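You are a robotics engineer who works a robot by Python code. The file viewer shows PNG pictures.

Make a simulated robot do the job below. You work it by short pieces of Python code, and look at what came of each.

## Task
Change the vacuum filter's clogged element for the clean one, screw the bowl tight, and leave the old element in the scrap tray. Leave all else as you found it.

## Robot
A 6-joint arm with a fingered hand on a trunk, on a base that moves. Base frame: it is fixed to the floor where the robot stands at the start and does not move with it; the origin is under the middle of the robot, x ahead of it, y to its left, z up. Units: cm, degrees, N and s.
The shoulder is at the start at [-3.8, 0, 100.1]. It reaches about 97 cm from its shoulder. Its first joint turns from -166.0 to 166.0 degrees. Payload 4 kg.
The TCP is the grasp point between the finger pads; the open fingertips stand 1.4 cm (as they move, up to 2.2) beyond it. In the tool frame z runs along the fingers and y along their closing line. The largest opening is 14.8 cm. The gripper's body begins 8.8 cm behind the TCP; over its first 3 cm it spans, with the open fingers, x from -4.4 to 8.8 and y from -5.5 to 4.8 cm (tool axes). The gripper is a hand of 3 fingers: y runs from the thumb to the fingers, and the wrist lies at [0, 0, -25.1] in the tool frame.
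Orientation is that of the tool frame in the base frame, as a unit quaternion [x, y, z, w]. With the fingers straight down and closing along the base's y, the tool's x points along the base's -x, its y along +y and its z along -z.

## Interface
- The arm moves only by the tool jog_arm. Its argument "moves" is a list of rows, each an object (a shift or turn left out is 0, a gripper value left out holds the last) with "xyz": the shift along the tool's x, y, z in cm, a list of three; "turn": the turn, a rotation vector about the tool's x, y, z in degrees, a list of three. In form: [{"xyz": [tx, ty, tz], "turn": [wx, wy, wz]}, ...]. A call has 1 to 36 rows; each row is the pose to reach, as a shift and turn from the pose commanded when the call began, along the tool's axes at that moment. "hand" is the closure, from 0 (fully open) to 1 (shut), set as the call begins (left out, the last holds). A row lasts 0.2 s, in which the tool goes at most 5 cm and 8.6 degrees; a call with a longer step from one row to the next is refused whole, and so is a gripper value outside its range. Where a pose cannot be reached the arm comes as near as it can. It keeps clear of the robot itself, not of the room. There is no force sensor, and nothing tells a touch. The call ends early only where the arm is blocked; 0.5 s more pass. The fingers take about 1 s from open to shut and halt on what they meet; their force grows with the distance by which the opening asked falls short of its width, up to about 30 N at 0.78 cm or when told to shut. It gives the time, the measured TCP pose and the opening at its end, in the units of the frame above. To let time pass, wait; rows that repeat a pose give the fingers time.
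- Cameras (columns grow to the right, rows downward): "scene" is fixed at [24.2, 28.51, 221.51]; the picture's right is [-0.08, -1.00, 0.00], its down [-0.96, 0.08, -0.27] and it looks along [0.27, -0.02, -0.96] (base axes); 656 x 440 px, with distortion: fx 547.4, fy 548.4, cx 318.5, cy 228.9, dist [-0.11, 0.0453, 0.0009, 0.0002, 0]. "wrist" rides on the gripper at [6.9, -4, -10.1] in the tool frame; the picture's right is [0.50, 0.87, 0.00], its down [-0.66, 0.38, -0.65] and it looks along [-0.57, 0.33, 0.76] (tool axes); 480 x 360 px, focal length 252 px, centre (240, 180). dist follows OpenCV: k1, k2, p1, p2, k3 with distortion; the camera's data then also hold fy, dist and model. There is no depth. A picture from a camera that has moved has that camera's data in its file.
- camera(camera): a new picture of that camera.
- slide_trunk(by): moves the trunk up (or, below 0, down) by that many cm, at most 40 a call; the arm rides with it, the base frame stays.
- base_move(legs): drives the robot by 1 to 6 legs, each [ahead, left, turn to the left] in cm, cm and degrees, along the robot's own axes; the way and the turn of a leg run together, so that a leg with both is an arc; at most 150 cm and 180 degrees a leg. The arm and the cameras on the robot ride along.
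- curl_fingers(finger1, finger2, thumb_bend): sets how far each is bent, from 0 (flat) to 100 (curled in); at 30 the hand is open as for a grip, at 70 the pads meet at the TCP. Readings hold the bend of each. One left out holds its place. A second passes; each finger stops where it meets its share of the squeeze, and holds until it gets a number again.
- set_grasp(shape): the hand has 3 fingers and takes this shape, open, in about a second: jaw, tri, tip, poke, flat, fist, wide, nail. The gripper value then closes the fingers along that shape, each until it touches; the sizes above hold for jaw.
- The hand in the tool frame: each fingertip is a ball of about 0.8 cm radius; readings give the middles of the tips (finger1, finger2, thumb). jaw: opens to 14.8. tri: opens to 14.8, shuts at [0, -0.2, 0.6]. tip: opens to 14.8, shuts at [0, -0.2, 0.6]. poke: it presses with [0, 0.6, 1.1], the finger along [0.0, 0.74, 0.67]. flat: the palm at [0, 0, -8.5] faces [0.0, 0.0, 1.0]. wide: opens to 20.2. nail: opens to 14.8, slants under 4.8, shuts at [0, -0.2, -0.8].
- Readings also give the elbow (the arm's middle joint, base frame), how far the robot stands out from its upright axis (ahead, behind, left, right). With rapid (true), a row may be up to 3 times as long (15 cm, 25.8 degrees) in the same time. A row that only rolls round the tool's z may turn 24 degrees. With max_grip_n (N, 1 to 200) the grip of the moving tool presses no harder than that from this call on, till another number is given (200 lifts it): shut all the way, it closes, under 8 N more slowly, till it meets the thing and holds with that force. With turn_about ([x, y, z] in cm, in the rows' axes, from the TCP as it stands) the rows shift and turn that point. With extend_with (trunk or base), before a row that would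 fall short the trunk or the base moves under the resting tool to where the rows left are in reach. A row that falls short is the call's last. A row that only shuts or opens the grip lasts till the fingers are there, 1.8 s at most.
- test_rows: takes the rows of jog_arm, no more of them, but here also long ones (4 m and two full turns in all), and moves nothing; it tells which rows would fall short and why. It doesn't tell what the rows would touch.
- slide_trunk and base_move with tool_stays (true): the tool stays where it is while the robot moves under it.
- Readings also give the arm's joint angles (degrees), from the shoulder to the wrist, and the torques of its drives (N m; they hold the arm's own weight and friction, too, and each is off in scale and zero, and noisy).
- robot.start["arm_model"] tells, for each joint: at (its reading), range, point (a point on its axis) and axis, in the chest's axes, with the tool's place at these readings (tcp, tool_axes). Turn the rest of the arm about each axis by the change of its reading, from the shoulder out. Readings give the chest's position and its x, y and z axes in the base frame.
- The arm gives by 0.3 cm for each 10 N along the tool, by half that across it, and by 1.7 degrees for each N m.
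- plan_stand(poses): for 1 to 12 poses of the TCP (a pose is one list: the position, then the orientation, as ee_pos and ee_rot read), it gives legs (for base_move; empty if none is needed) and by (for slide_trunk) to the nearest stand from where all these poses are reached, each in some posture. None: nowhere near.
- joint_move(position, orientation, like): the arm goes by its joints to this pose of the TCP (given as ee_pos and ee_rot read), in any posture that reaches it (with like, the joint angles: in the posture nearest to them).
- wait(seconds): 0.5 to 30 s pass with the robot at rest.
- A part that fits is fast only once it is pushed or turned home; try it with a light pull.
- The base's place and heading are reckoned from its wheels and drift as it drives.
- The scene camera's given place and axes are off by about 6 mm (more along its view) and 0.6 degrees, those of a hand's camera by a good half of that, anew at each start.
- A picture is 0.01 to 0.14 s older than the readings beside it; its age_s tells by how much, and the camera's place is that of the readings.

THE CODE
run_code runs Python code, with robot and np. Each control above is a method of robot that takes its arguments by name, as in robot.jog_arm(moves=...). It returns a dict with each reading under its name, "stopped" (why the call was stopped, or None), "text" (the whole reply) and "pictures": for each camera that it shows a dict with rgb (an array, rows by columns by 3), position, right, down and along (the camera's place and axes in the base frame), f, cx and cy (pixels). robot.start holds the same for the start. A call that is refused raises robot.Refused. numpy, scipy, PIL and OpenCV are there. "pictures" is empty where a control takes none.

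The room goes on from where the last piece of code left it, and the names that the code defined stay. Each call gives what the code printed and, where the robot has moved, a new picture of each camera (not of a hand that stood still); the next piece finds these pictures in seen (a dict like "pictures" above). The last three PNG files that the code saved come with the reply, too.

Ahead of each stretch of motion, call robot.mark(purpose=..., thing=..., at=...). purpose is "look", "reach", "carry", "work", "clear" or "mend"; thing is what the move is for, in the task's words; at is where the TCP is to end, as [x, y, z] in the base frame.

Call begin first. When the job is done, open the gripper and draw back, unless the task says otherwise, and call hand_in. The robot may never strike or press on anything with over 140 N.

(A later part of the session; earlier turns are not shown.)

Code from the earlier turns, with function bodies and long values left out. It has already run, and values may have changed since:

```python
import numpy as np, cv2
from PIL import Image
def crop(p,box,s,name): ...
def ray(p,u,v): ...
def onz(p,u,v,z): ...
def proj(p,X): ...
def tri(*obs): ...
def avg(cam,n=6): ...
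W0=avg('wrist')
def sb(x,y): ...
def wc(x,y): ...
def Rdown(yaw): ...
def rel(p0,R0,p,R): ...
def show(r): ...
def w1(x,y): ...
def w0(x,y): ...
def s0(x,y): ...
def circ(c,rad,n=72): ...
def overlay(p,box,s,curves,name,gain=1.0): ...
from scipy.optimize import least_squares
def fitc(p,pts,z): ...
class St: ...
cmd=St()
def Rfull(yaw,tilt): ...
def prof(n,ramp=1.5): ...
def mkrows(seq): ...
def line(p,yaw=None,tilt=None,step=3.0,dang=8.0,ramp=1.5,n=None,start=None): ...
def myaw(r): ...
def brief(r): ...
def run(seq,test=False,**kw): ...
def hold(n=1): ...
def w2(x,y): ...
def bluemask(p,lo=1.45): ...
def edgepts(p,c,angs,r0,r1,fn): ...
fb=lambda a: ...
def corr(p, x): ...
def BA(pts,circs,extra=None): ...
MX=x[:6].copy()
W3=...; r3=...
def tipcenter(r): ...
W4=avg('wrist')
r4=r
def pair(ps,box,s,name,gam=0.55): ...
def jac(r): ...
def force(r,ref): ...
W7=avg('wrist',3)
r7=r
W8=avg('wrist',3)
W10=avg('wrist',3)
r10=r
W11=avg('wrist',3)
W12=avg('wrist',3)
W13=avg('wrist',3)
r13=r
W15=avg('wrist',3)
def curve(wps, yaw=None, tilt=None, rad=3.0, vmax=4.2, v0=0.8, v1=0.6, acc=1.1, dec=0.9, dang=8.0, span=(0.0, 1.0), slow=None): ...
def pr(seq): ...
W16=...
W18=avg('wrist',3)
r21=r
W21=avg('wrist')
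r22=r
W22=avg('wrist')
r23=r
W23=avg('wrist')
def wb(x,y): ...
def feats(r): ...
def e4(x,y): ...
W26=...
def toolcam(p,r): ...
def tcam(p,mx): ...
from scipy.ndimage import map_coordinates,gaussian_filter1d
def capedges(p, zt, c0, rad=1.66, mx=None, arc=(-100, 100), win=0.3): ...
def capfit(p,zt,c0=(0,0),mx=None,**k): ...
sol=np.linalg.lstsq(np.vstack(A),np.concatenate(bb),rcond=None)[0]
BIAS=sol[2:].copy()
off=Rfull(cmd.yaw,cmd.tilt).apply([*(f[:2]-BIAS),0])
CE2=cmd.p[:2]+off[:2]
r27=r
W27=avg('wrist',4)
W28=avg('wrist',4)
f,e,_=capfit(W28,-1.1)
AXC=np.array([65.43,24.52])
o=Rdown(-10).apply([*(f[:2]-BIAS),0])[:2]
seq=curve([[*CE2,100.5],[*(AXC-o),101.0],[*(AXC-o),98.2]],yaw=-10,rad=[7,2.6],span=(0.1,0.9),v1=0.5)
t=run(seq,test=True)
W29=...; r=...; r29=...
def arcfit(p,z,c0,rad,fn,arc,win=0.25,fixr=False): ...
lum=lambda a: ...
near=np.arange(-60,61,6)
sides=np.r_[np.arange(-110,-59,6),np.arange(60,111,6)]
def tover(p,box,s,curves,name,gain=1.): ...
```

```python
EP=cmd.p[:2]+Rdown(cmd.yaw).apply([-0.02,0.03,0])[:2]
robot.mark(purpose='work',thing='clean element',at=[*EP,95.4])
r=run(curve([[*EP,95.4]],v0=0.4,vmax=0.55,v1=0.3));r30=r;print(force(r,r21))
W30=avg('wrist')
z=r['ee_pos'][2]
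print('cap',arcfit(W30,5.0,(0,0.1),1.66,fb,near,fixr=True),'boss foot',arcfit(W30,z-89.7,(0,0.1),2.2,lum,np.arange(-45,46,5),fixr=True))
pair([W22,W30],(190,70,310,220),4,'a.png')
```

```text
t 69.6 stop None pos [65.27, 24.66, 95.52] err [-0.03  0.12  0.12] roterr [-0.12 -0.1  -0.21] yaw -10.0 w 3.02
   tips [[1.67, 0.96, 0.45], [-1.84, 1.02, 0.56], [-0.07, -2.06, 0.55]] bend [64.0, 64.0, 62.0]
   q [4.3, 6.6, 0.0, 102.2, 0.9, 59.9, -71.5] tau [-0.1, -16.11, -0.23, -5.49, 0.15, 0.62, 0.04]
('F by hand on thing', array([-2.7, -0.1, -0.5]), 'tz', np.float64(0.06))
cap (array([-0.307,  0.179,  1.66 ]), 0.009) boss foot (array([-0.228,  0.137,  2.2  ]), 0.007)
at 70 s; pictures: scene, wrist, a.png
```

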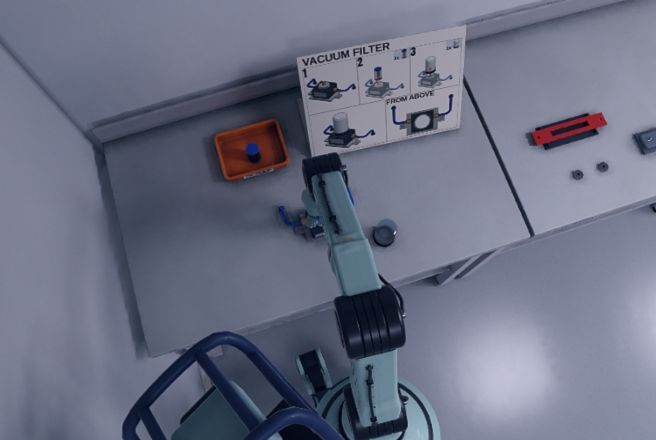

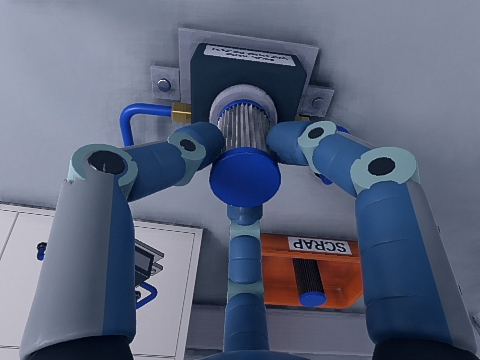

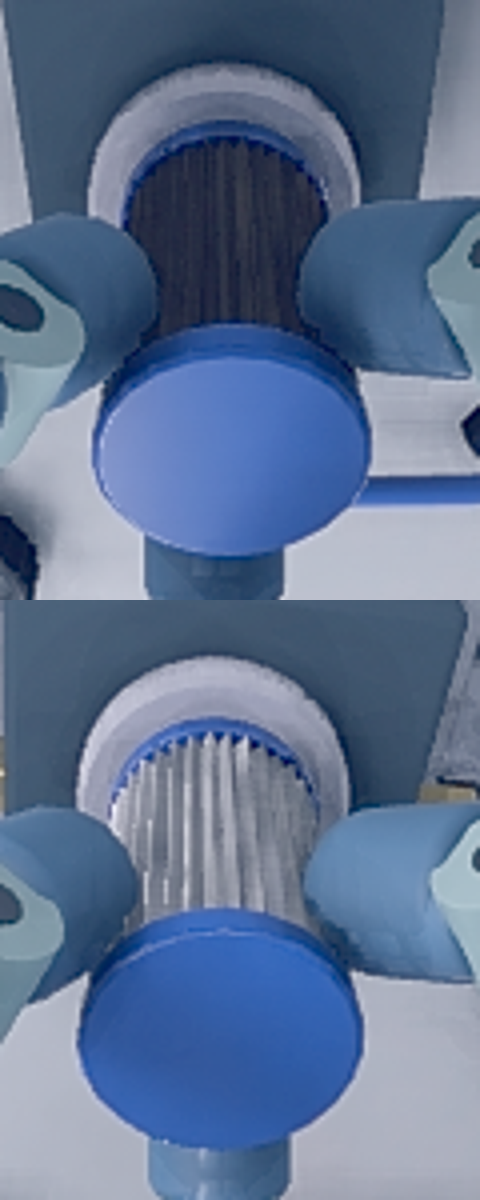

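```python
robot.mark(purpose='work',thing='clean element',at=[*EP,95.2])
r=run(line([*EP,94.8],n=3,ramp=0));r31=r;print(force(r,r21))
W31=avg('wrist')
def gap(p):
    # pixel rows, along the picture's middle, of the boss's foot, the lower cap's edge and the top cap's far edge
    a=p['rgb'].astype(float);res=[]
    for g,lo,hi,sg in [(lum(a),70,96,1),(fb(a),90,112,1),(fb(a),190,215,-1)]:
        best=[]
        for u in range(238,254):
            vv=np.arange(lo,hi,0.05);s=map_coordinates(g,[vv,np.full(len(vv),u)],order=1);d=sg*np.gradient(gaussian_filter1d(s,12));best.append(vv[d.argmax()])
        best=np.sort(best);res.append(round(float(best[:6].mean() if sg>0 else best[-6:].mean()),2))
    return res,round(res[1]-res[0],2),round(res[2]-res[0],2)
for nm,p in [('21',W21),('22',W22),('30',W30),('31',W31)]: print(nm,gap(p))
pair([W30,W31],(190,70,310,220),4,'a.png')
```

```text
t 70.4 stop None pos [65.36, 24.66, 95.29] err [0.06 0.12 0.49] roterr [-0.02 -0.23 -0.21] yaw -10.0 w 2.99
   tips [[1.67, 0.96, 0.45], [-1.84, 1.02, 0.56], [-0.07, -2.06, 0.55]] bend [64.0, 64.0, 62.0]
   q [4.3, 6.8, 0.0, 102.3, 0.9, 59.4, -71.5] tau [-0.07, -10.48, -0.15, -2.19, 0.22, 0.69, 0.01]
('F by hand on thing', array([ -2.8,   0.1, -11.6]), 'tz', np.float64(0.03))
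21 ([82.97, 97.63, 205.5], 14.66, 122.53)
22 ([85.76, 99.87, 208.63], 14.11, 122.87)
30 ([83.87, 99.0, 206.93], 15.13, 123.06)
31 ([83.89, 98.68, 208.03], 14.79, 124.14)
at 70 s; pictures: scene, wrist, a.png
```

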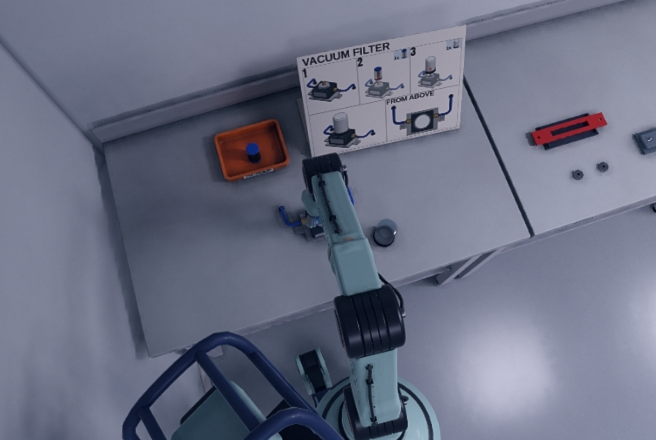

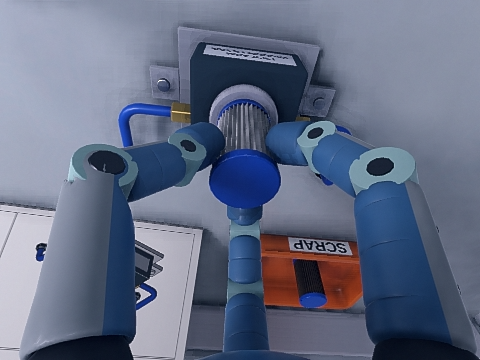

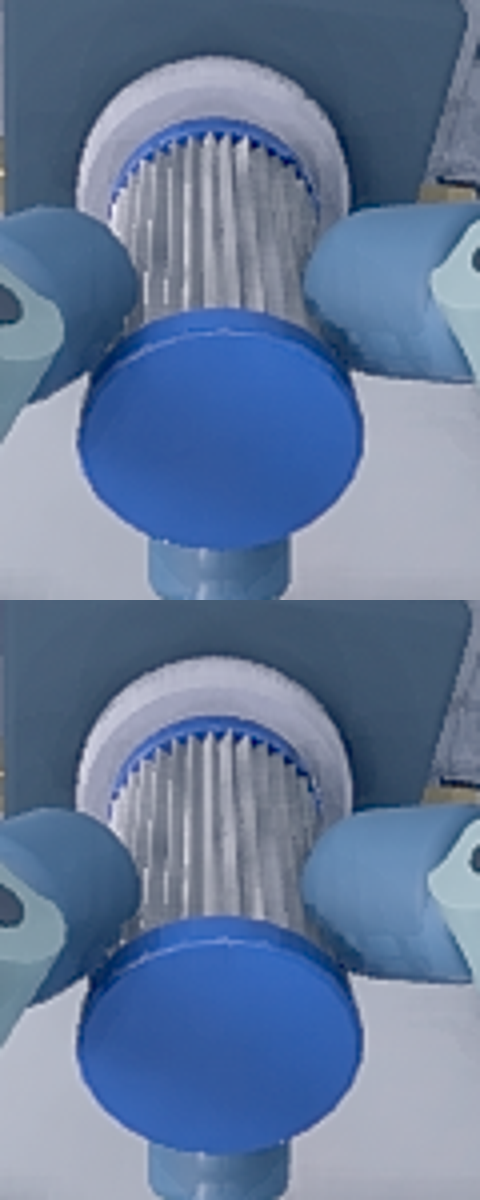

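```python
r=run(line([*EP,94.45],n=2,ramp=0));r32=r;print(force(r,r21))
W32=avg('wrist',4);print(gap(W32))
r=run(line([*EP,95.5],n=3,ramp=0));r33=r;print(force(r,r21))
W33=avg('wrist',4);print(gap(W33))
pair([W32,W33],(190,70,310,220),4,'a.png')
```

```text
t 71.1 stop None pos [65.37, 24.65, 95.25] err [0.07 0.11 0.8 ] roterr [-0.03 -0.34 -0.1 ] yaw -10.0 w 2.99
   tips [[1.67, 0.96, 0.45], [-1.84, 1.02, 0.56], [0.01, -1.98, 0.38]] bend [64.0, 64.0, 62.0]
   q [4.3, 6.9, 0.0, 102.3, 0.9, 59.3, -71.5] tau [-0.04, -8.44, -0.18, -0.83, 0.24, 0.65, 0.01]
('F by hand on thing', array([ -2.7,   0.2, -16. ]), 'tz', np.float64(0.03))
([84.35, 98.81, 208.63], 14.46, 124.28)
t 72.0 stop None pos [65.37, 24.73, 95.3] err [ 0.07  0.19 -0.2 ] roterr [ 0.12  0.1  -0.21] yaw -10.0 w 2.98
   tips [[1.67, 0.96, 0.45], [-1.8, 1.12, 0.54], [0.01, -1.98, 0.38]] bend [64.0, 63.0, 62.0]
   q [4.4, 6.8, 0.0, 102.0, 1.0, 59.9, -71.8] tau [1.17, -18.44, -0.22, -7.35, -0.43, 1.05, -0.01]
('F by hand on thing', array([-3.8, -2.9,  6. ]), 'tz', np.float64(0.01))
([83.6, 98.66, 207.3], 15.06, 123.7)
at 72 s; pictures: scene, wrist, a.png
```

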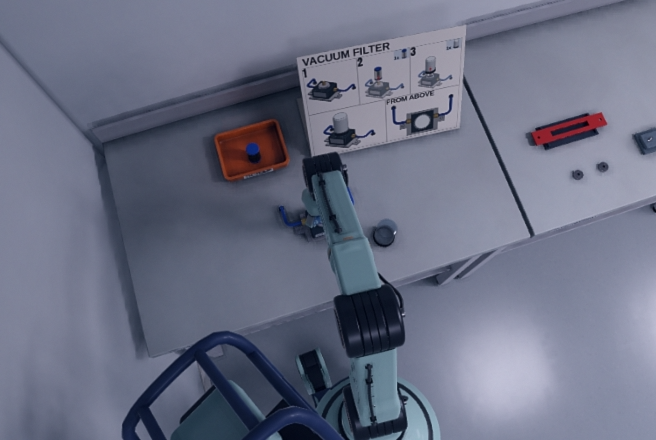

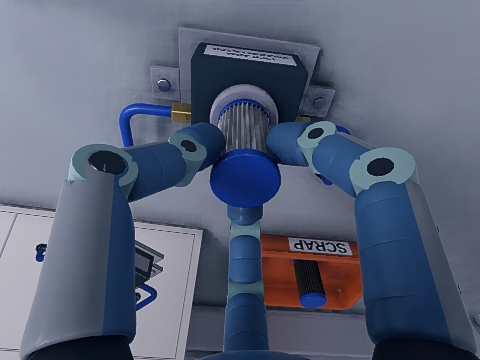

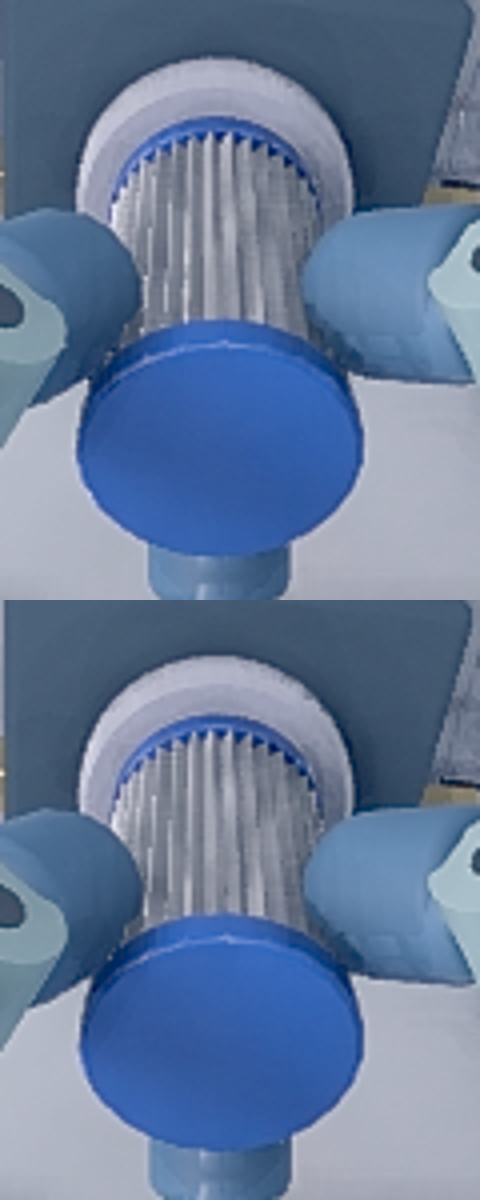

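```python
r=run(line([*EP,94.85],n=2,ramp=0));print(force(r,r21))
robot.mark(purpose='clear',thing='clean element',at=[*EP,95.5])
r=run(hold(1)+line([*EP,95.5],n=1,ramp=0),hand=0.5);r34=r
W34=avg('wrist');print(gap(W34),gap(W21))
for nm,p,k in [('old',W21,r21),('new',W34,r34)]:
    z=k['ee_pos'][2]
    print(nm,'top',capfit(p,z-96.58)[0].round(3),'cap',arcfit(p,z-90.58,(0,0.1),1.66,fb,near,fixr=True),'boss foot',arcfit(p,z-89.7,(-0.1,0.2),2.2,lum,np.arange(-45,46,5),fixr=True))
pair([W21,W34],(190,70,310,220),4,'a.png')
```

```text
t 72.7 stop None pos [65.44, 24.64, 95.34] err [0.14 0.1  0.49] roterr [-0.02 -0.23 -0.21] yaw -10.0 w 3.01
   tips [[1.67, 0.96, 0.45], [-1.8, 1.12, 0.54], [0.01, -1.98, 0.38]] bend [64.0, 64.0, 62.0]
   q [4.4, 6.9, 0.0, 102.2, 1.0, 59.5, -71.8] tau [0.67, -11.14, -0.21, -2.03, -0.44, 0.94, 0.06]
('F by hand on thing', array([ -3.5,  -2.8, -10.4]), 'tz', np.float64(0.08))
t 74.3 stop None pos [65.41, 24.67, 95.61] err [0.11 0.13 0.11] roterr [-0.12 -0.1  -0.21] yaw -10.0 w 7.39
   tips [[3.94, 2.3, 0.62], [-3.88, 2.22, 0.6], [0.03, -4.44, 0.62]] bend [50.0, 50.0, 50.0]
   q [4.3, 6.8, 0.0, 101.6, 0.9, 60.3, -71.6] tau [0.08, -15.56, -0.27, -6.92, -0.05, 0.08, 0.03]
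([82.6, 97.08, 205.03], 14.48, 122.43) ([82.97, 97.63, 205.5], 14.66, 122.53)
old top [-0.027  0.207  1.645] cap (array([-0.082,  0.277,  1.66 ]), 0.018) boss foot (array([-0.087,  0.257,  2.2  ]), 0.012)
new top [-0.163  0.196  1.675] cap (array([-0.177,  0.187,  1.66 ]), 0.018) boss foot (array([-0.135,  0.183,  2.2  ]), 0.009)
at 74 s; pictures: scene, wrist, a.png
```

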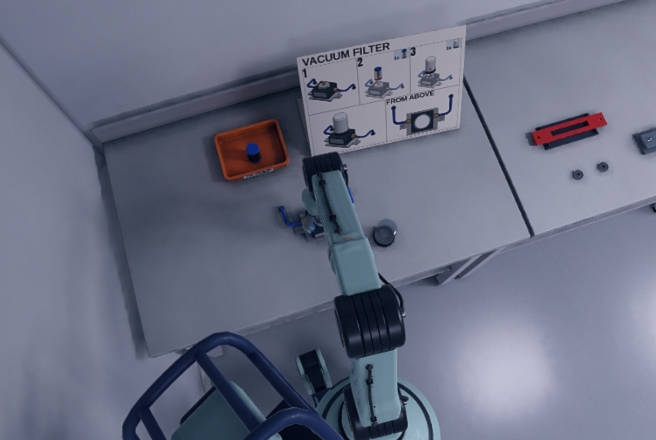

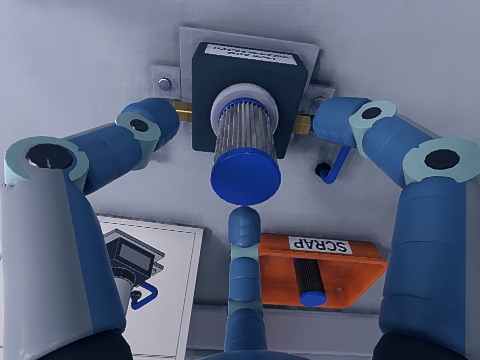

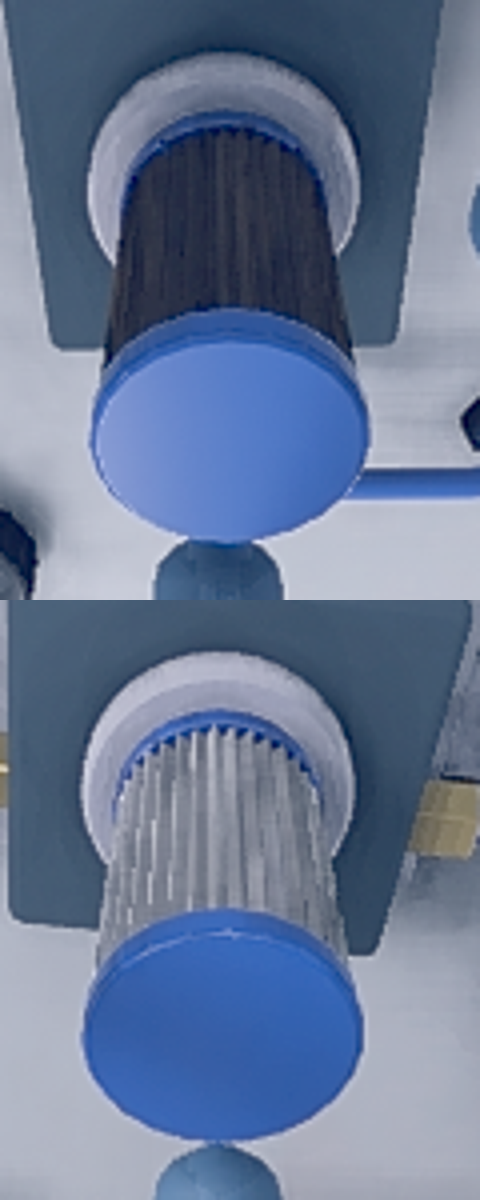

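```python
BP2=np.array([60.55,8.92])
seq=curve([[*EP,102.0],[*BP2,101.0],[*BP2,90.65]],yaw=59,rad=[3.2,5],span=(0.08,0.85),dang=8.4);pr(seq)
t=run(seq,test=True)
if 'every row' in t:
    robot.mark(purpose='reach',thing='filter bowl',at=[*BP2,90.65])
    r=run(seq,hand=0.46);r35=r
    W35=avg('wrist')
    pair([W7,W35],(160,60,340,250),3,'a.png')
```

```text
[[65.3, 24.5, 96.8, -10.0], [65.3, 24.5, 99.2, -7.8], [64.8, 23.0, 101.6, -0.2], [64.1, 20.5, 101.7, 8.0], [63.4, 18.2, 101.6, 16.3], [62.7, 16.1, 101.5, 24.5], [62.1, 14.0, 101.3, 32.8], [61.4, 11.8, 100.9, 41.0], [60.8, 9.8, 99.4, 49.3], [60.6, 8.9, 96.3, 57.1], [60.6, 8.9, 93.6, 59.0], [60.6, 8.9, 91.7, 59.0], [60.6, 8.9, 90.6, 59.0]]
13 every row is in reach
fingertips at the last pose, as now bent (base frame): [[56.6, 6.8, 90.1], [60.7, 13.4, 90.1], [64.4, 6.6, 90.1]]
t 77.3 stop None pos [60.48, 8.91, 90.75] err [-0.07 -0.01  0.1 ] roterr [-0.2  -0.11  0.23] yaw 59.0 w 7.95
   tips [[4.13, 2.4, 0.62], [-4.11, 2.43, 0.59], [0.01, -4.71, 0.66]] bend [49.0, 48.0, 48.0]
   q [26.4, 5.1, 0.0, 114.7, 6.3, 50.0, -166.2] tau [0.62, -14.16, -0.29, -6.06, -0.05, -0.07, 0.05]
at 77 s; pictures: scene, wrist, a.png
```

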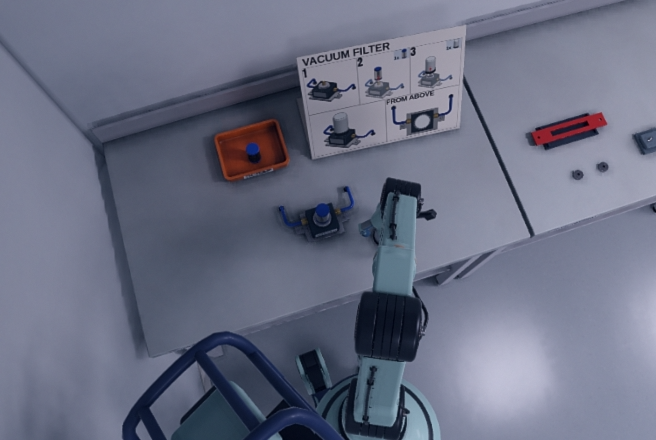

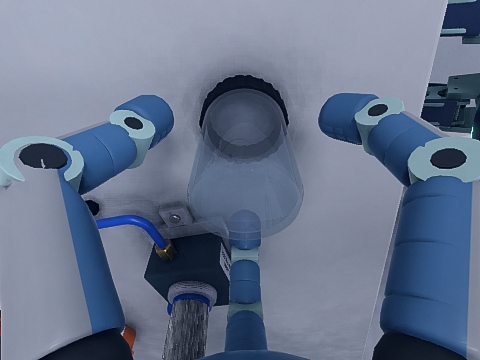

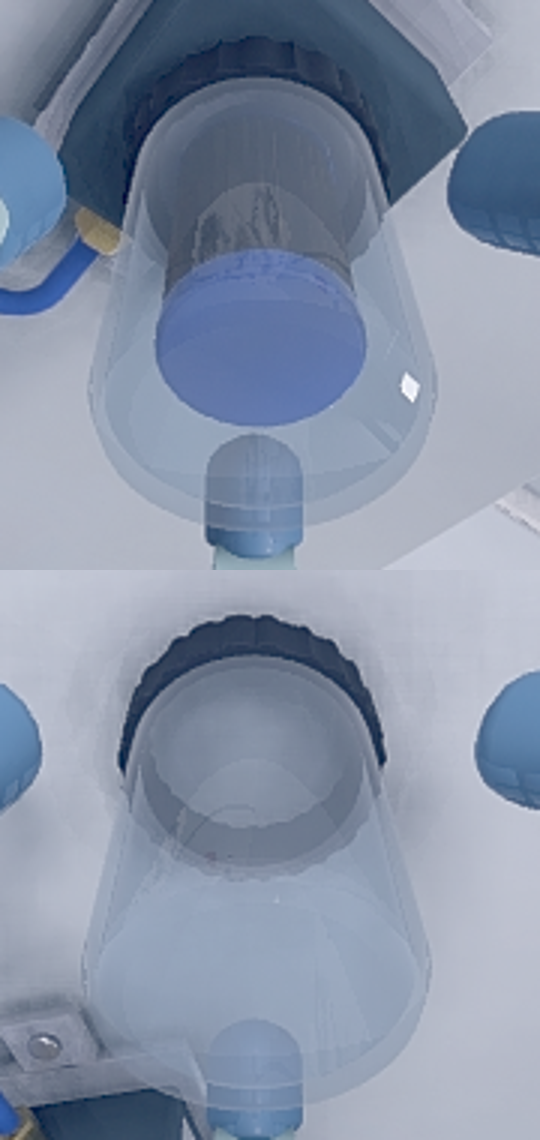

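```python
r=run(hold(1),hand=1.0);r36=r;print(tipcenter(r),force(r,r35))
W36=avg('wrist',4)
dark=lambda a:-a.mean(2)
arcC=np.arange(-75,76,3)
for nm,p in [('16',W16),('18',W18),('35',W35),('36',W36)]: print(nm,arcfit(p,5.65,(0,0.1),2.7,dark,arcC,win=0.3))
seq=curve([[*BP2,105.2],[*AXC,105.6],[*AXC,103.0]],yaw=84,rad=[7,2.2],span=(0.15,0.9),v1=0.7);pr(seq)
t=run(seq,test=True)
if 'every row' in t and 4.1<r['grip_width']<4.9:
    robot.mark(purpose='carry',thing='filter bowl',at=[*AXC,96.0])
    r=run(seq);r37=r
    W37=avg('wrist')
    print(arcfit(W37,5.65,(0,0.1),2.7,dark,arcC,win=0.3))
    pair([W36,W37],(170,30,330,250),3,'a.png')
```

```text
t 79.2 stop None pos [60.5, 8.93, 90.75] err [-0.05  0.01  0.1 ] roterr [-0.2  -0.11  0.23] yaw 59.0 w 4.75
   tips [[2.58, 1.58, 0.48], [-2.56, 1.5, 0.57], [0.02, -2.92, 0.55]] bend [59.0, 58.0, 57.0]
   q [26.3, 5.1, 0.0, 114.8, 6.3, 50.0, -166.2] tau [1.07, -14.36, -0.2, -6.21, 0.0, -0.02, 0.03]
(array([0.03, 0.05, 2.97]), array([60.44,  8.93, 90.22])) ('F by hand on thing', array([-0.2,  0.1,  0.7]), 'tz', np.float64(-0.02))
16 (array([-0.016,  0.335,  2.812]), 0.021)
18 (array([-0.008,  0.328,  2.814]), 0.03)
35 (array([-0.234,  0.201,  2.839]), 0.028)
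36 (array([-0.197,  0.286,  2.842]), 0.029)
[[60.6, 8.9, 91.8, 59.0], [60.6, 8.9, 93.9, 59.0], [60.6, 8.9, 97.0, 60.2], [60.6, 9.2, 100.7, 64.0], [61.2, 11.0, 103.9, 68.9], [62.3, 14.4, 105.3, 74.2], [63.4, 18.0, 105.4, 79.0], [64.4, 21.1, 105.5, 82.4], [65.1, 23.5, 105.4, 84.0], [65.4, 24.5, 104.0, 84.0], [65.4, 24.5, 103.0, 84.0]]
11 every row is in reach
fingertips at the last pose, as now bent (base frame): [[63.7, 22.1, 102.5], [64.2, 27.3, 102.5], [68.3, 24.2, 102.5]]
t 81.9 stop None pos [65.4, 24.66, 102.81] err [-0.03  0.14 -0.19] roterr [ 0.17  0.15 -0.  ] yaw 84.0 w 4.76
   tips [[2.58, 1.58, 0.48], [-2.56, 1.5, 0.57], [0.02, -2.92, 0.55]] bend [59.0, 59.0, 57.0]
   q [4.6, 3.3, 0.0, 94.0, 1.1, 71.6, -166.0] tau [0.74, -15.08, -0.16, -7.13, 0.09, -0.03, -0.02]
(array([-0.187,  0.301,  2.852]), 0.027)
at 82 s; pictures: scene, wrist, a.png
```

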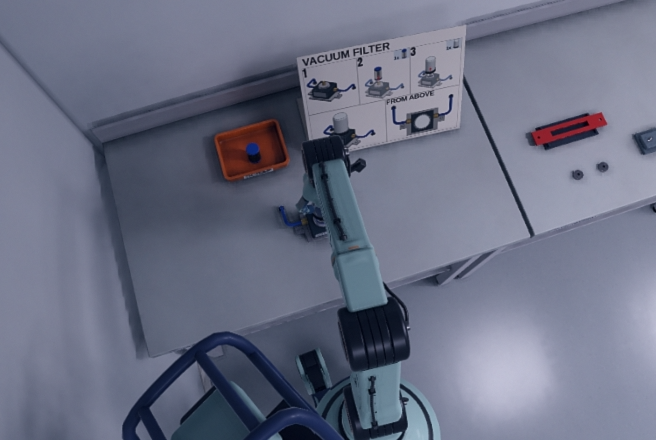

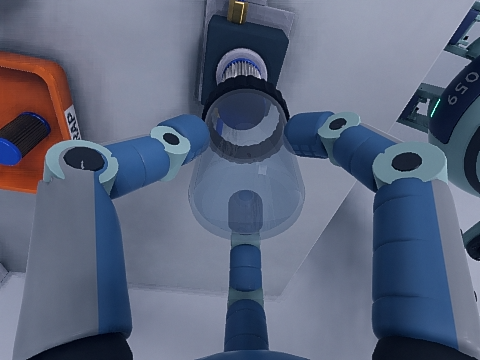

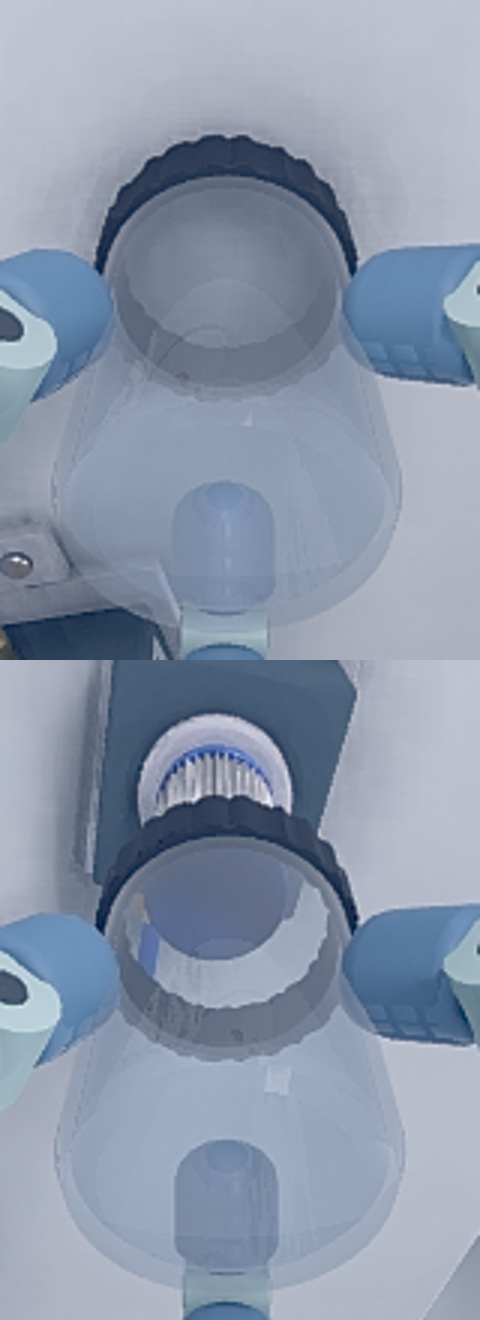

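```python
z=r37['ee_pos'][2]
for zz in (z,z+.2):
    print('boss foot',arcfit(W37,zz-89.7,(-0.1,0.2),2.2,lum,np.arange(-45,46,5),fixr=True),'sides',arcfit(W37,zz-90.6,(-0.1,0.2),2.2,lum,np.r_[np.arange(-95,-59,5),np.arange(60,96,5)]),'cap',arcfit(W37,zz-90.58,(-0.1,0.2),1.66,fb,near,fixr=True))
for nm,p in [('16',W16),('37',W37)]: print(nm,arcfit(p,5.65,(0,0.1),2.8,dark,np.arange(-75,76,3),win=0.3,fixr=True))
tover(W37,(180,35,310,180),8,[circ([-.1,.2,5.65],2.8),circ([-.1,.2,z-96.58],1.66),circ([-.1,.2,z-90.6],2.2)],'a.png',1.4)
```

```text
boss foot (array([ 0.044, -0.123,  2.2  ]), 0.014) sides (array([-0.022, -0.072,  2.231]), 0.016) cap (array([-0.1  ,  0.494,  1.66 ]), 0.116)
boss foot (array([ 0.004, -0.1  ,  2.2  ]), 0.014) sides (array([ 0.065, -0.134,  2.239]), 0.01) cap (array([ 0.024, -0.088,  1.66 ]), 0.008)
16 (array([-0.003,  0.324,  2.8  ]), 0.022)
37 (array([-0.132,  0.268,  2.8  ]), 0.029)
at 82 s; pictures: a.png
```

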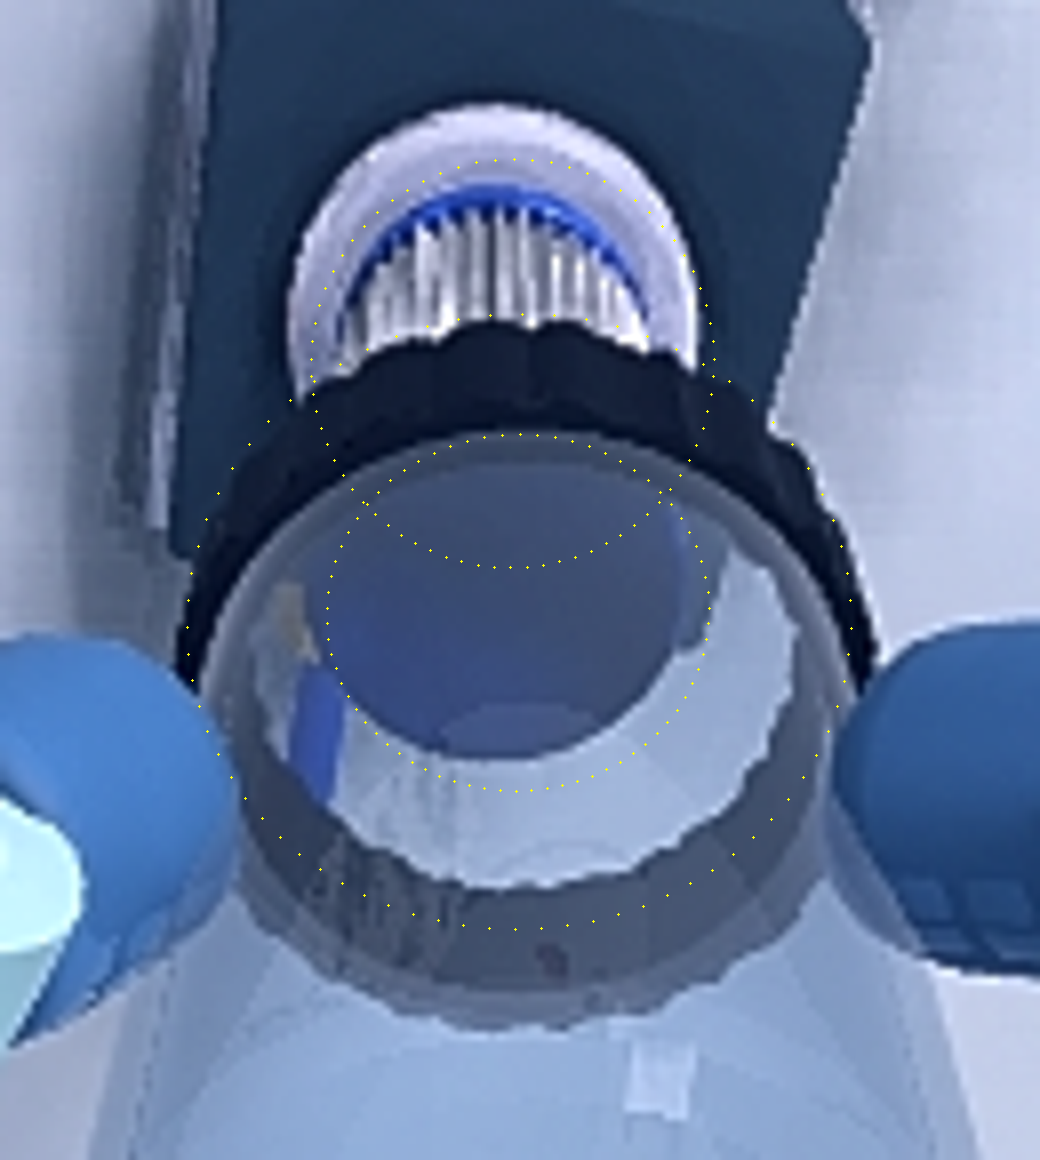

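```python
BQ=np.array([65.56,24.42])
r=run(curve([[*BQ,102.3],[*BQ,97.2]],rad=0.5,v0=0.6,vmax=1.6,v1=0.5));r38=r;print(force(r,r21))
W38=avg('wrist');z=r['ee_pos'][2]
print('collar',arcfit(W38,5.65,(-.1,0.2),2.8,dark,np.arange(-75,76,3),win=0.3,fixr=True))
print('el top',capfit(W38,z-96.58)[0].round(3))
pair([W15,W38],(170,50,330,250),3,'a.png')
crop(W38,(190,55,300,175),9,'b.png')
```

```text
t 83.3 stop None pos [65.51, 24.47, 97.13] err [-0.05  0.05 -0.07] roterr [ 0.33  0.14 -0.  ] yaw 84.0 w 4.76
   tips [[2.58, 1.58, 0.48], [-2.56, 1.5, 0.57], [0.02, -2.92, 0.55]] bend [59.0, 59.0, 57.0]
   q [4.7, 6.1, 0.0, 99.9, 1.3, 62.8, -166.2] tau [0.13, -16.54, -0.23, -6.94, -0.02, -0.03, 0.05]
('F by hand on thing', array([ 0. , -0.4,  0.5]), 'tz', np.float64(0.07))
collar (array([-0.183,  0.251,  2.8  ]), 0.045)
el top [-0.068  0.213  1.623]
at 83 s; pictures: scene, wrist, a.png, b.png
```

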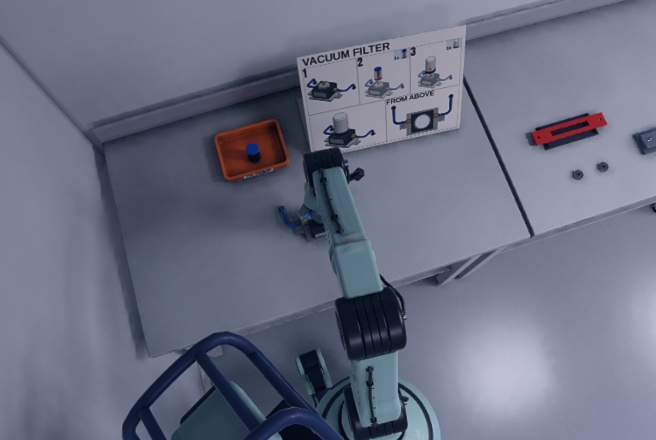

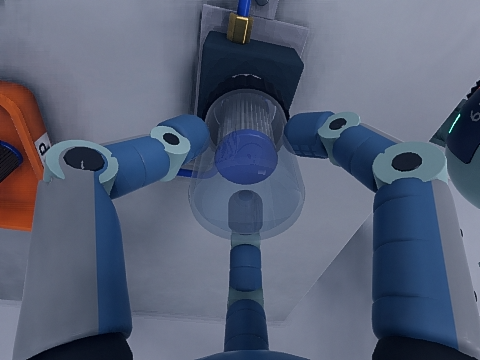

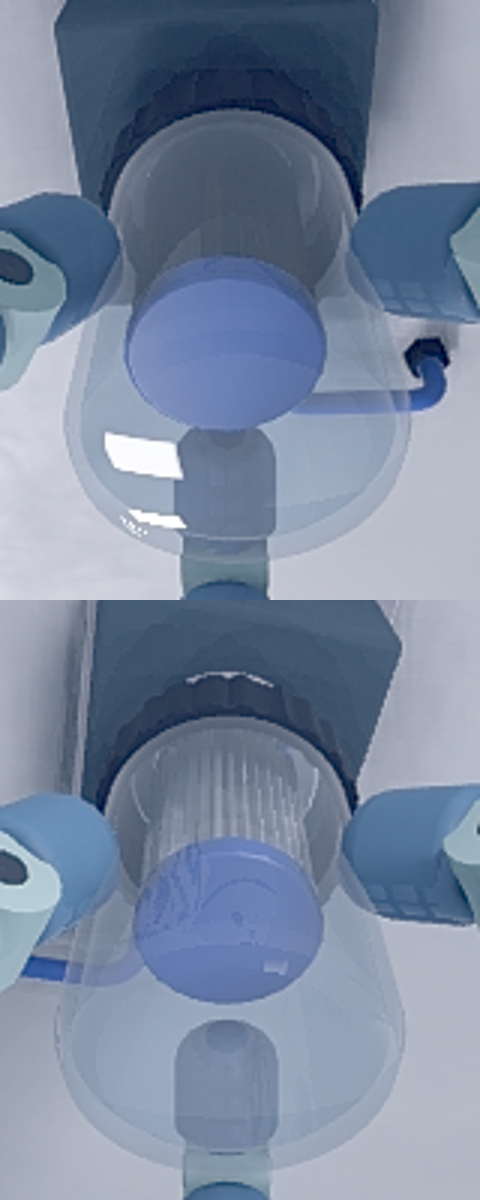

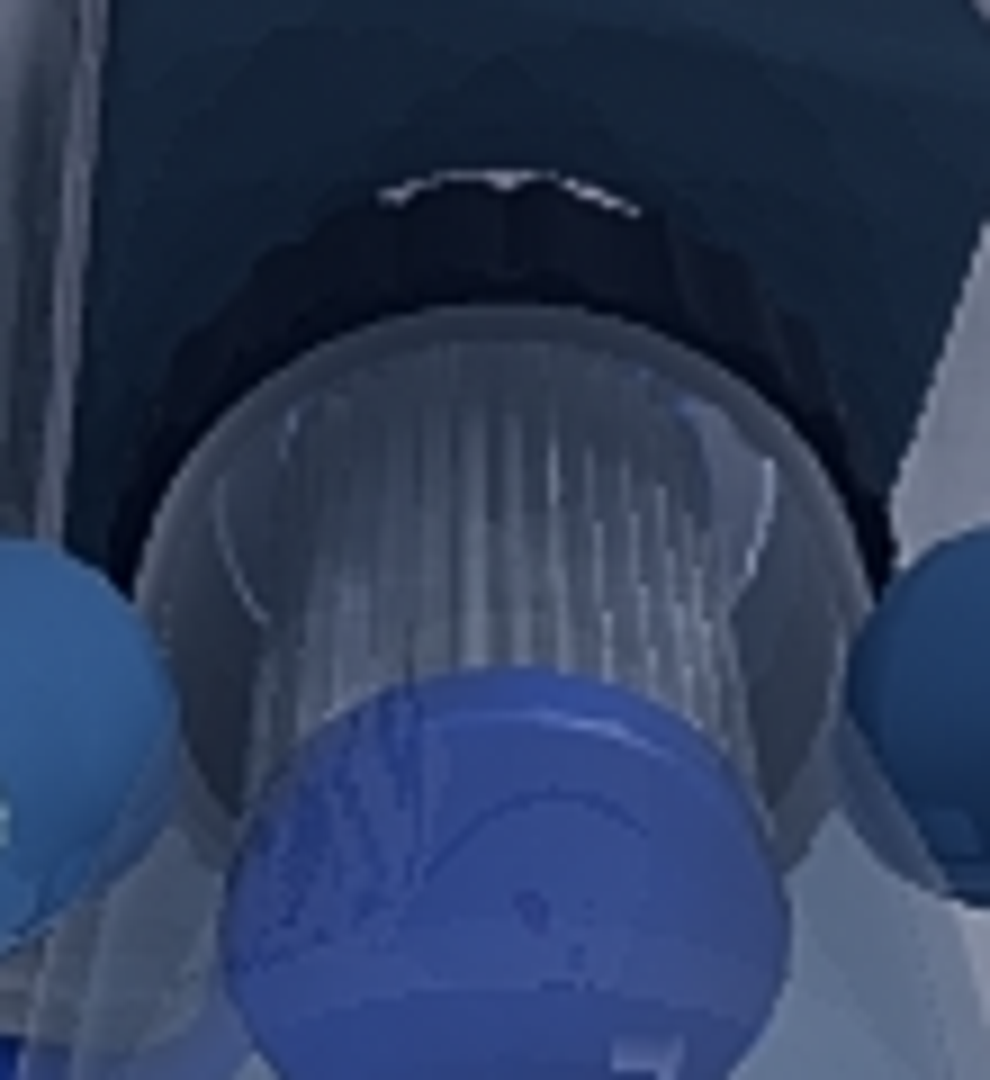

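```python
r=run(line([*BQ,95.8],n=4,ramp=0));r39=r;print(force(r,r21))
W39=avg('wrist');z=r['ee_pos'][2]
print('el top',capfit(W39,z-96.58)[0].round(3))
pair([W12,W39],(170,30,330,250),3,'a.png')
```

```text
t 84.4 stop None pos [65.58, 24.54, 95.62] err [ 0.02  0.12 -0.18] roterr [ 0.33  0.14 -0.  ] yaw 84.0 w 4.74
   tips [[2.52, 1.51, 0.56], [-2.56, 1.5, 0.57], [0.02, -2.92, 0.55]] bend [59.0, 58.0, 57.0]
   q [4.8, 7.0, 0.0, 101.1, 1.3, 60.7, -166.4] tau [0.68, -16.7, -0.2, -7.42, -0.35, -0.45, 0.05]
('F by hand on thing', array([ 1.8, -1.6,  0.4]), 'tz', np.float64(0.07))
el top [0.006 0.166 1.622]
at 84 s; pictures: scene, wrist, a.png
```

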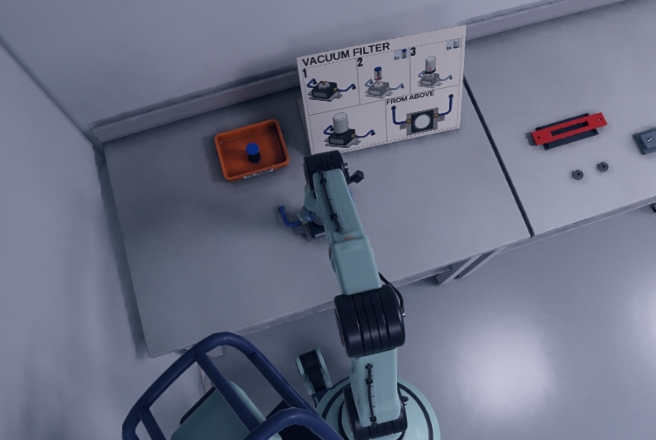

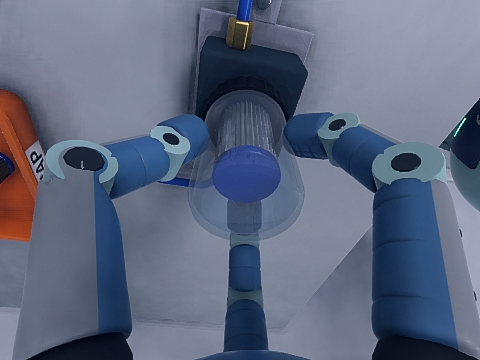

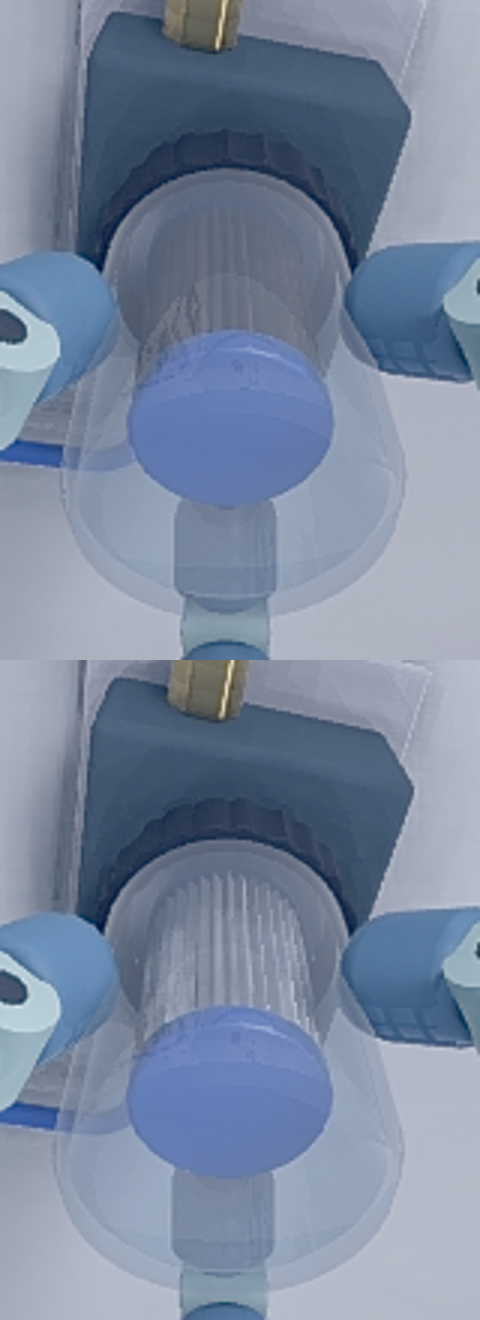

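```python
CC=np.array([65.47,24.52])
def stroke(y1,z0,z1,o=(0,0),dang=23.5,ramp=1.5):
    seq=line([*CC,z1],y1,dang=dang,ramp=ramp);y0=cmd.yaw;out=[]
    for i,(p,y,t) in enumerate(seq):
        f=(y-y0)/(y1-y0);xy=CC-Rdown(y).apply([*o,0])[:2]
        out.append((np.array([*xy,z0+(z1-z0)*f]),y,t))
    return out
robot.mark(purpose='work',thing='filter bowl',at=[*CC,95.4])
seq=[(np.array([65.53,24.46,95.55]),84,np.zeros(3))]+stroke(-248,95.52,95.36,o=(-0.03,0.05),ramp=2.0)
r=run(seq);r40=r;print(force(r,r21),tipcenter(r))
W40=avg('wrist');z=r['ee_pos'][2]
print('el top',capfit(W40,z-96.58)[0].round(3))
pair([W11,W40],(170,30,330,250),3,'a.png')
```

```text
t 88.4 stop None pos [65.45, 24.58, 95.54] err [-0.08  0.07  0.18] roterr [ 0.22  0.13 -0.14] yaw -248.0 w 4.74
   tips [[2.59, 1.41, 0.56], [-2.56, 1.5, 0.57], [0.02, -2.92, 0.55]] bend [59.0, 59.0, 57.0]
   q [4.6, 7.0, 0.0, 101.4, 1.3, 60.4, 166.0] tau [0.62, -14.66, -0.29, -6.05, 0.07, 0.0, 0.07]
('F by hand on thing', array([-0. , -0.2, -2.8]), 'tz', np.float64(0.09)) (array([-0.01,  0.03,  2.95]), array([65.42, 24.58, 94.98]))
el top [-0.007  0.157  1.647]
at 88 s; pictures: scene, wrist, a.png
```

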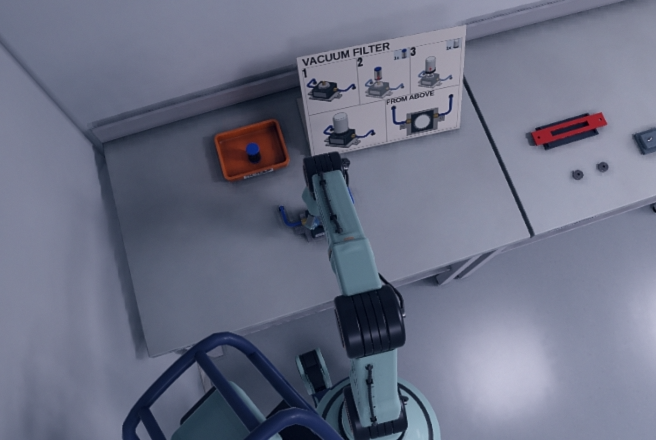

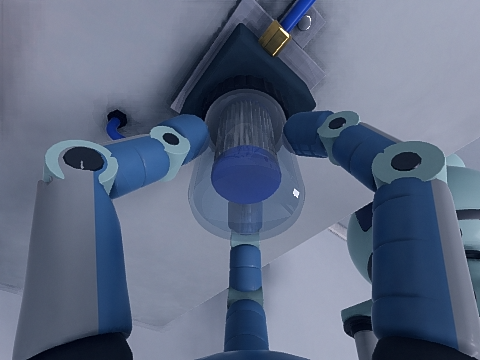

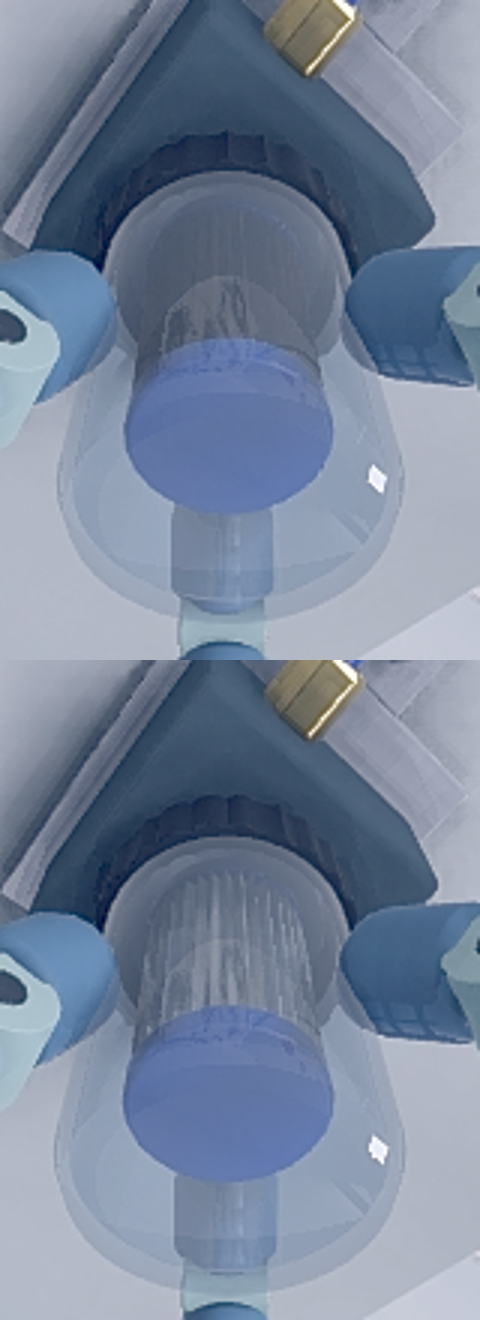

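```python
ims=[]
for p in (W31,W34,W0):
    if p is W0: src=np.float32([[320.5,216.5],[294,212],[292.5,203.5],[318.7,208.5]])
    else: src=np.float32([[297,66],[202,54],[205,42],[293,55]])
    M=cv2.getPerspectiveTransform(src,np.float32([[60,40],[900,40],[900,300],[60,300]]))
    ims.append(cv2.warpPerspective(p['rgb'],M,(960,340),flags=cv2.INTER_CUBIC))
Image.fromarray(np.vstack(ims)).save('a.png')
def bowlgap(p):
    a=p['rgb'].astype(float);res=[]
    for g,lo,hi in [(fb(a),188,212),(a[...,2]-a[...,0],225,246)]:
        best=[]
        for u in range(238,256):
            vv=np.arange(lo,hi,0.05);s=map_coordinates(g,[vv,np.full(len(vv),u)],order=1);d=-np.gradient(gaussian_filter1d(s,14));best.append(vv[d.argmax()])
        res.append(round(float(np.median(best)),2))
    return res
def collar(p):
    # row where the clear wall meets the collar (near side), and row of the element's far top edge
    a=p['rgb'].astype(float);best=[]
    for u in range(241,252):
        vv=np.arange(80,96,0.05);s=map_coordinates(lum(a),[vv,np.full(len(vv),u)],order=1);d=np.gradient(gaussian_filter1d(s,12));best.append(vv[d.argmax()])
    return round(float(np.median(best)),2)
for nm,p,k in [('tight',W3,r3),('tight g',W4,r4),('332',W7,r7),('664',W10,r10),('996',W13,r13),('now',W40,r40)]: print(nm,bowlgap(p),collar(p),k['ee_pos'][2])
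```

```text
tight [202.03, 238.08] 84.3 95.36
tight g [202.35, 231.38] 83.55 95.34
332 [201.65, 244.73] 85.35 95.56
664 [198.23, 244.48] 84.45 95.86
996 [196.75, 244.75] 84.45 95.87
now [203.45, 232.53] 88.35 95.54
at 88 s; pictures: a.png
```

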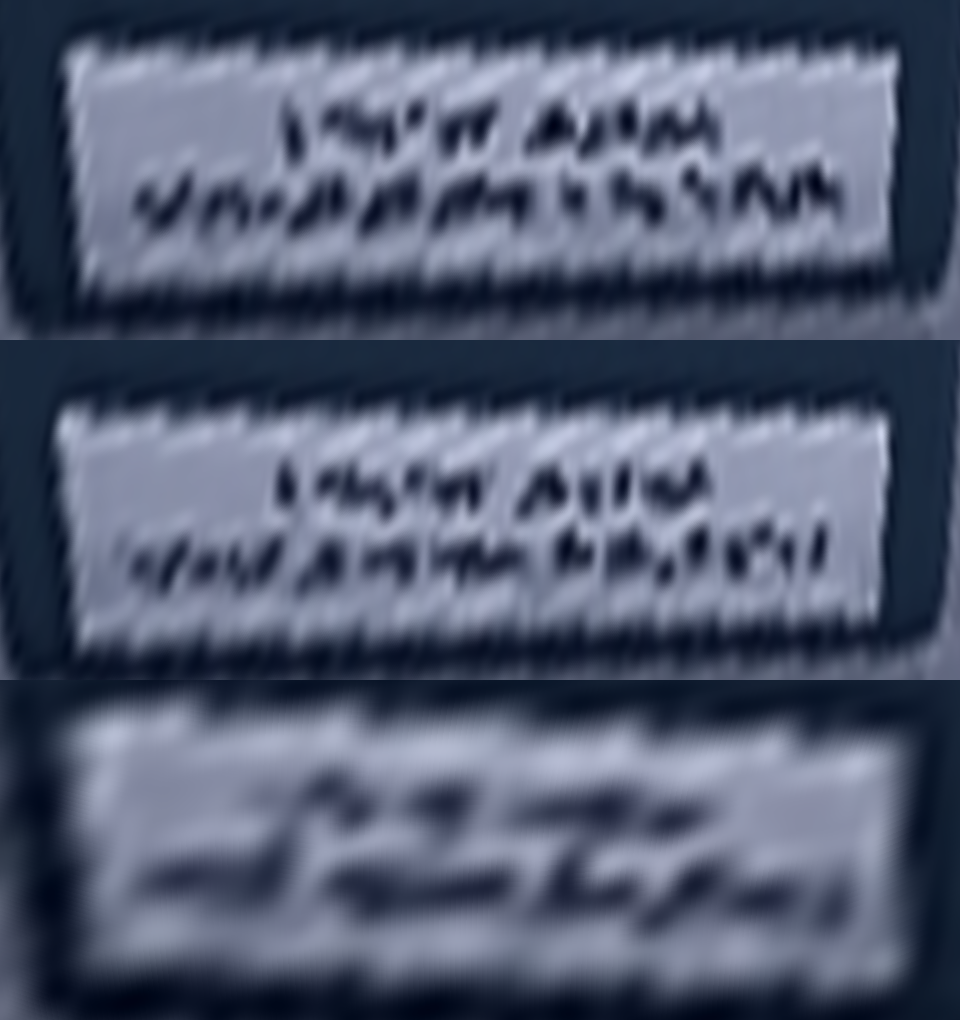

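```python
robot.mark(purpose='reach',thing='filter bowl',at=[*CC,95.7])
r=run(hold(1)+line([*CC,95.7],84,dang=23.5,ramp=1.0),hand=0.52);r41=r
W41=avg('wrist',4)
r=run(hold(1),hand=1.0);r42=r;print(force(r,r41),tipcenter(r))
W42=avg('wrist',4)
robot.mark(purpose='work',thing='filter bowl',at=[*CC,95.5])
r=run(stroke(-248,95.68,95.47));r43=r;print(force(r,r41),tipcenter(r))
W43=avg('wrist',4)
for nm,p,k in [('41',W41,r41),('42',W42,r42),('43',W43,r43)]: print(nm,bowlgap(p)[0],collar(p),k['ee_pos'][2])
pair([W8,W43],(170,30,330,250),3,'a.png')
```

```text
t 93.0 stop None pos [65.52, 24.69, 95.74] err [0.05 0.17 0.04] roterr [0.09 0.24 0.41] yaw 84.0 w 7.08
   tips [[3.79, 2.21, 0.63], [-3.77, 2.25, 0.55], [0.01, -4.27, 0.61]] bend [51.0, 51.0, 51.0]
   q [4.4, 6.9, 0.0, 101.2, 1.1, 60.7, -166.3] tau [0.7, -15.82, -0.3, -6.9, 0.07, 0.0, 0.06]
t 95.2 stop None pos [65.5, 24.67, 95.65] err [ 0.03  0.15 -0.05] roterr [0.01 0.16 0.09] yaw 84.0 w 4.51
   tips [[2.61, 1.56, 0.64], [-2.59, 1.52, 0.63], [-0.02, -2.89, 0.53]] bend [59.0, 59.0, 57.0]
   q [4.5, 6.9, 0.0, 101.3, 1.1, 60.6, -166.0] tau [-0.07, -19.13, -0.21, -7.59, 0.15, 0.5, 0.0]
('F by hand on thing', array([-2.2,  0.3,  6. ]), 'tz', np.float64(-0.06)) (array([0.02, 0.09, 2.98]), array([65.41, 24.66, 95.05]))
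t 98.8 stop None pos [65.51, 24.66, 95.48] err [0.04 0.14 0.01] roterr [ 0.    0.   -0.24] yaw -248.0 w 4.57
   tips [[2.65, 1.45, 0.45], [-2.53, 1.47, 0.5], [-0.02, -2.89, 0.53]] bend [59.0, 59.0, 57.0]
   q [4.5, 6.9, 0.0, 101.7, 1.2, 60.1, 166.1] tau [1.4, -17.05, -0.28, -7.01, -0.47, 0.75, 0.05]
('F by hand on thing', array([-2.6, -2.7,  3.5]), 'tz', np.float64(-0.01)) (array([0.05, 0.06, 2.95]), array([65.48, 24.59, 94.99]))
41 199.88 85.65 95.74
42 202.13 87.35 95.65
43 203.7 87.0 95.48
at 99 s; pictures: scene, wrist, a.png
```

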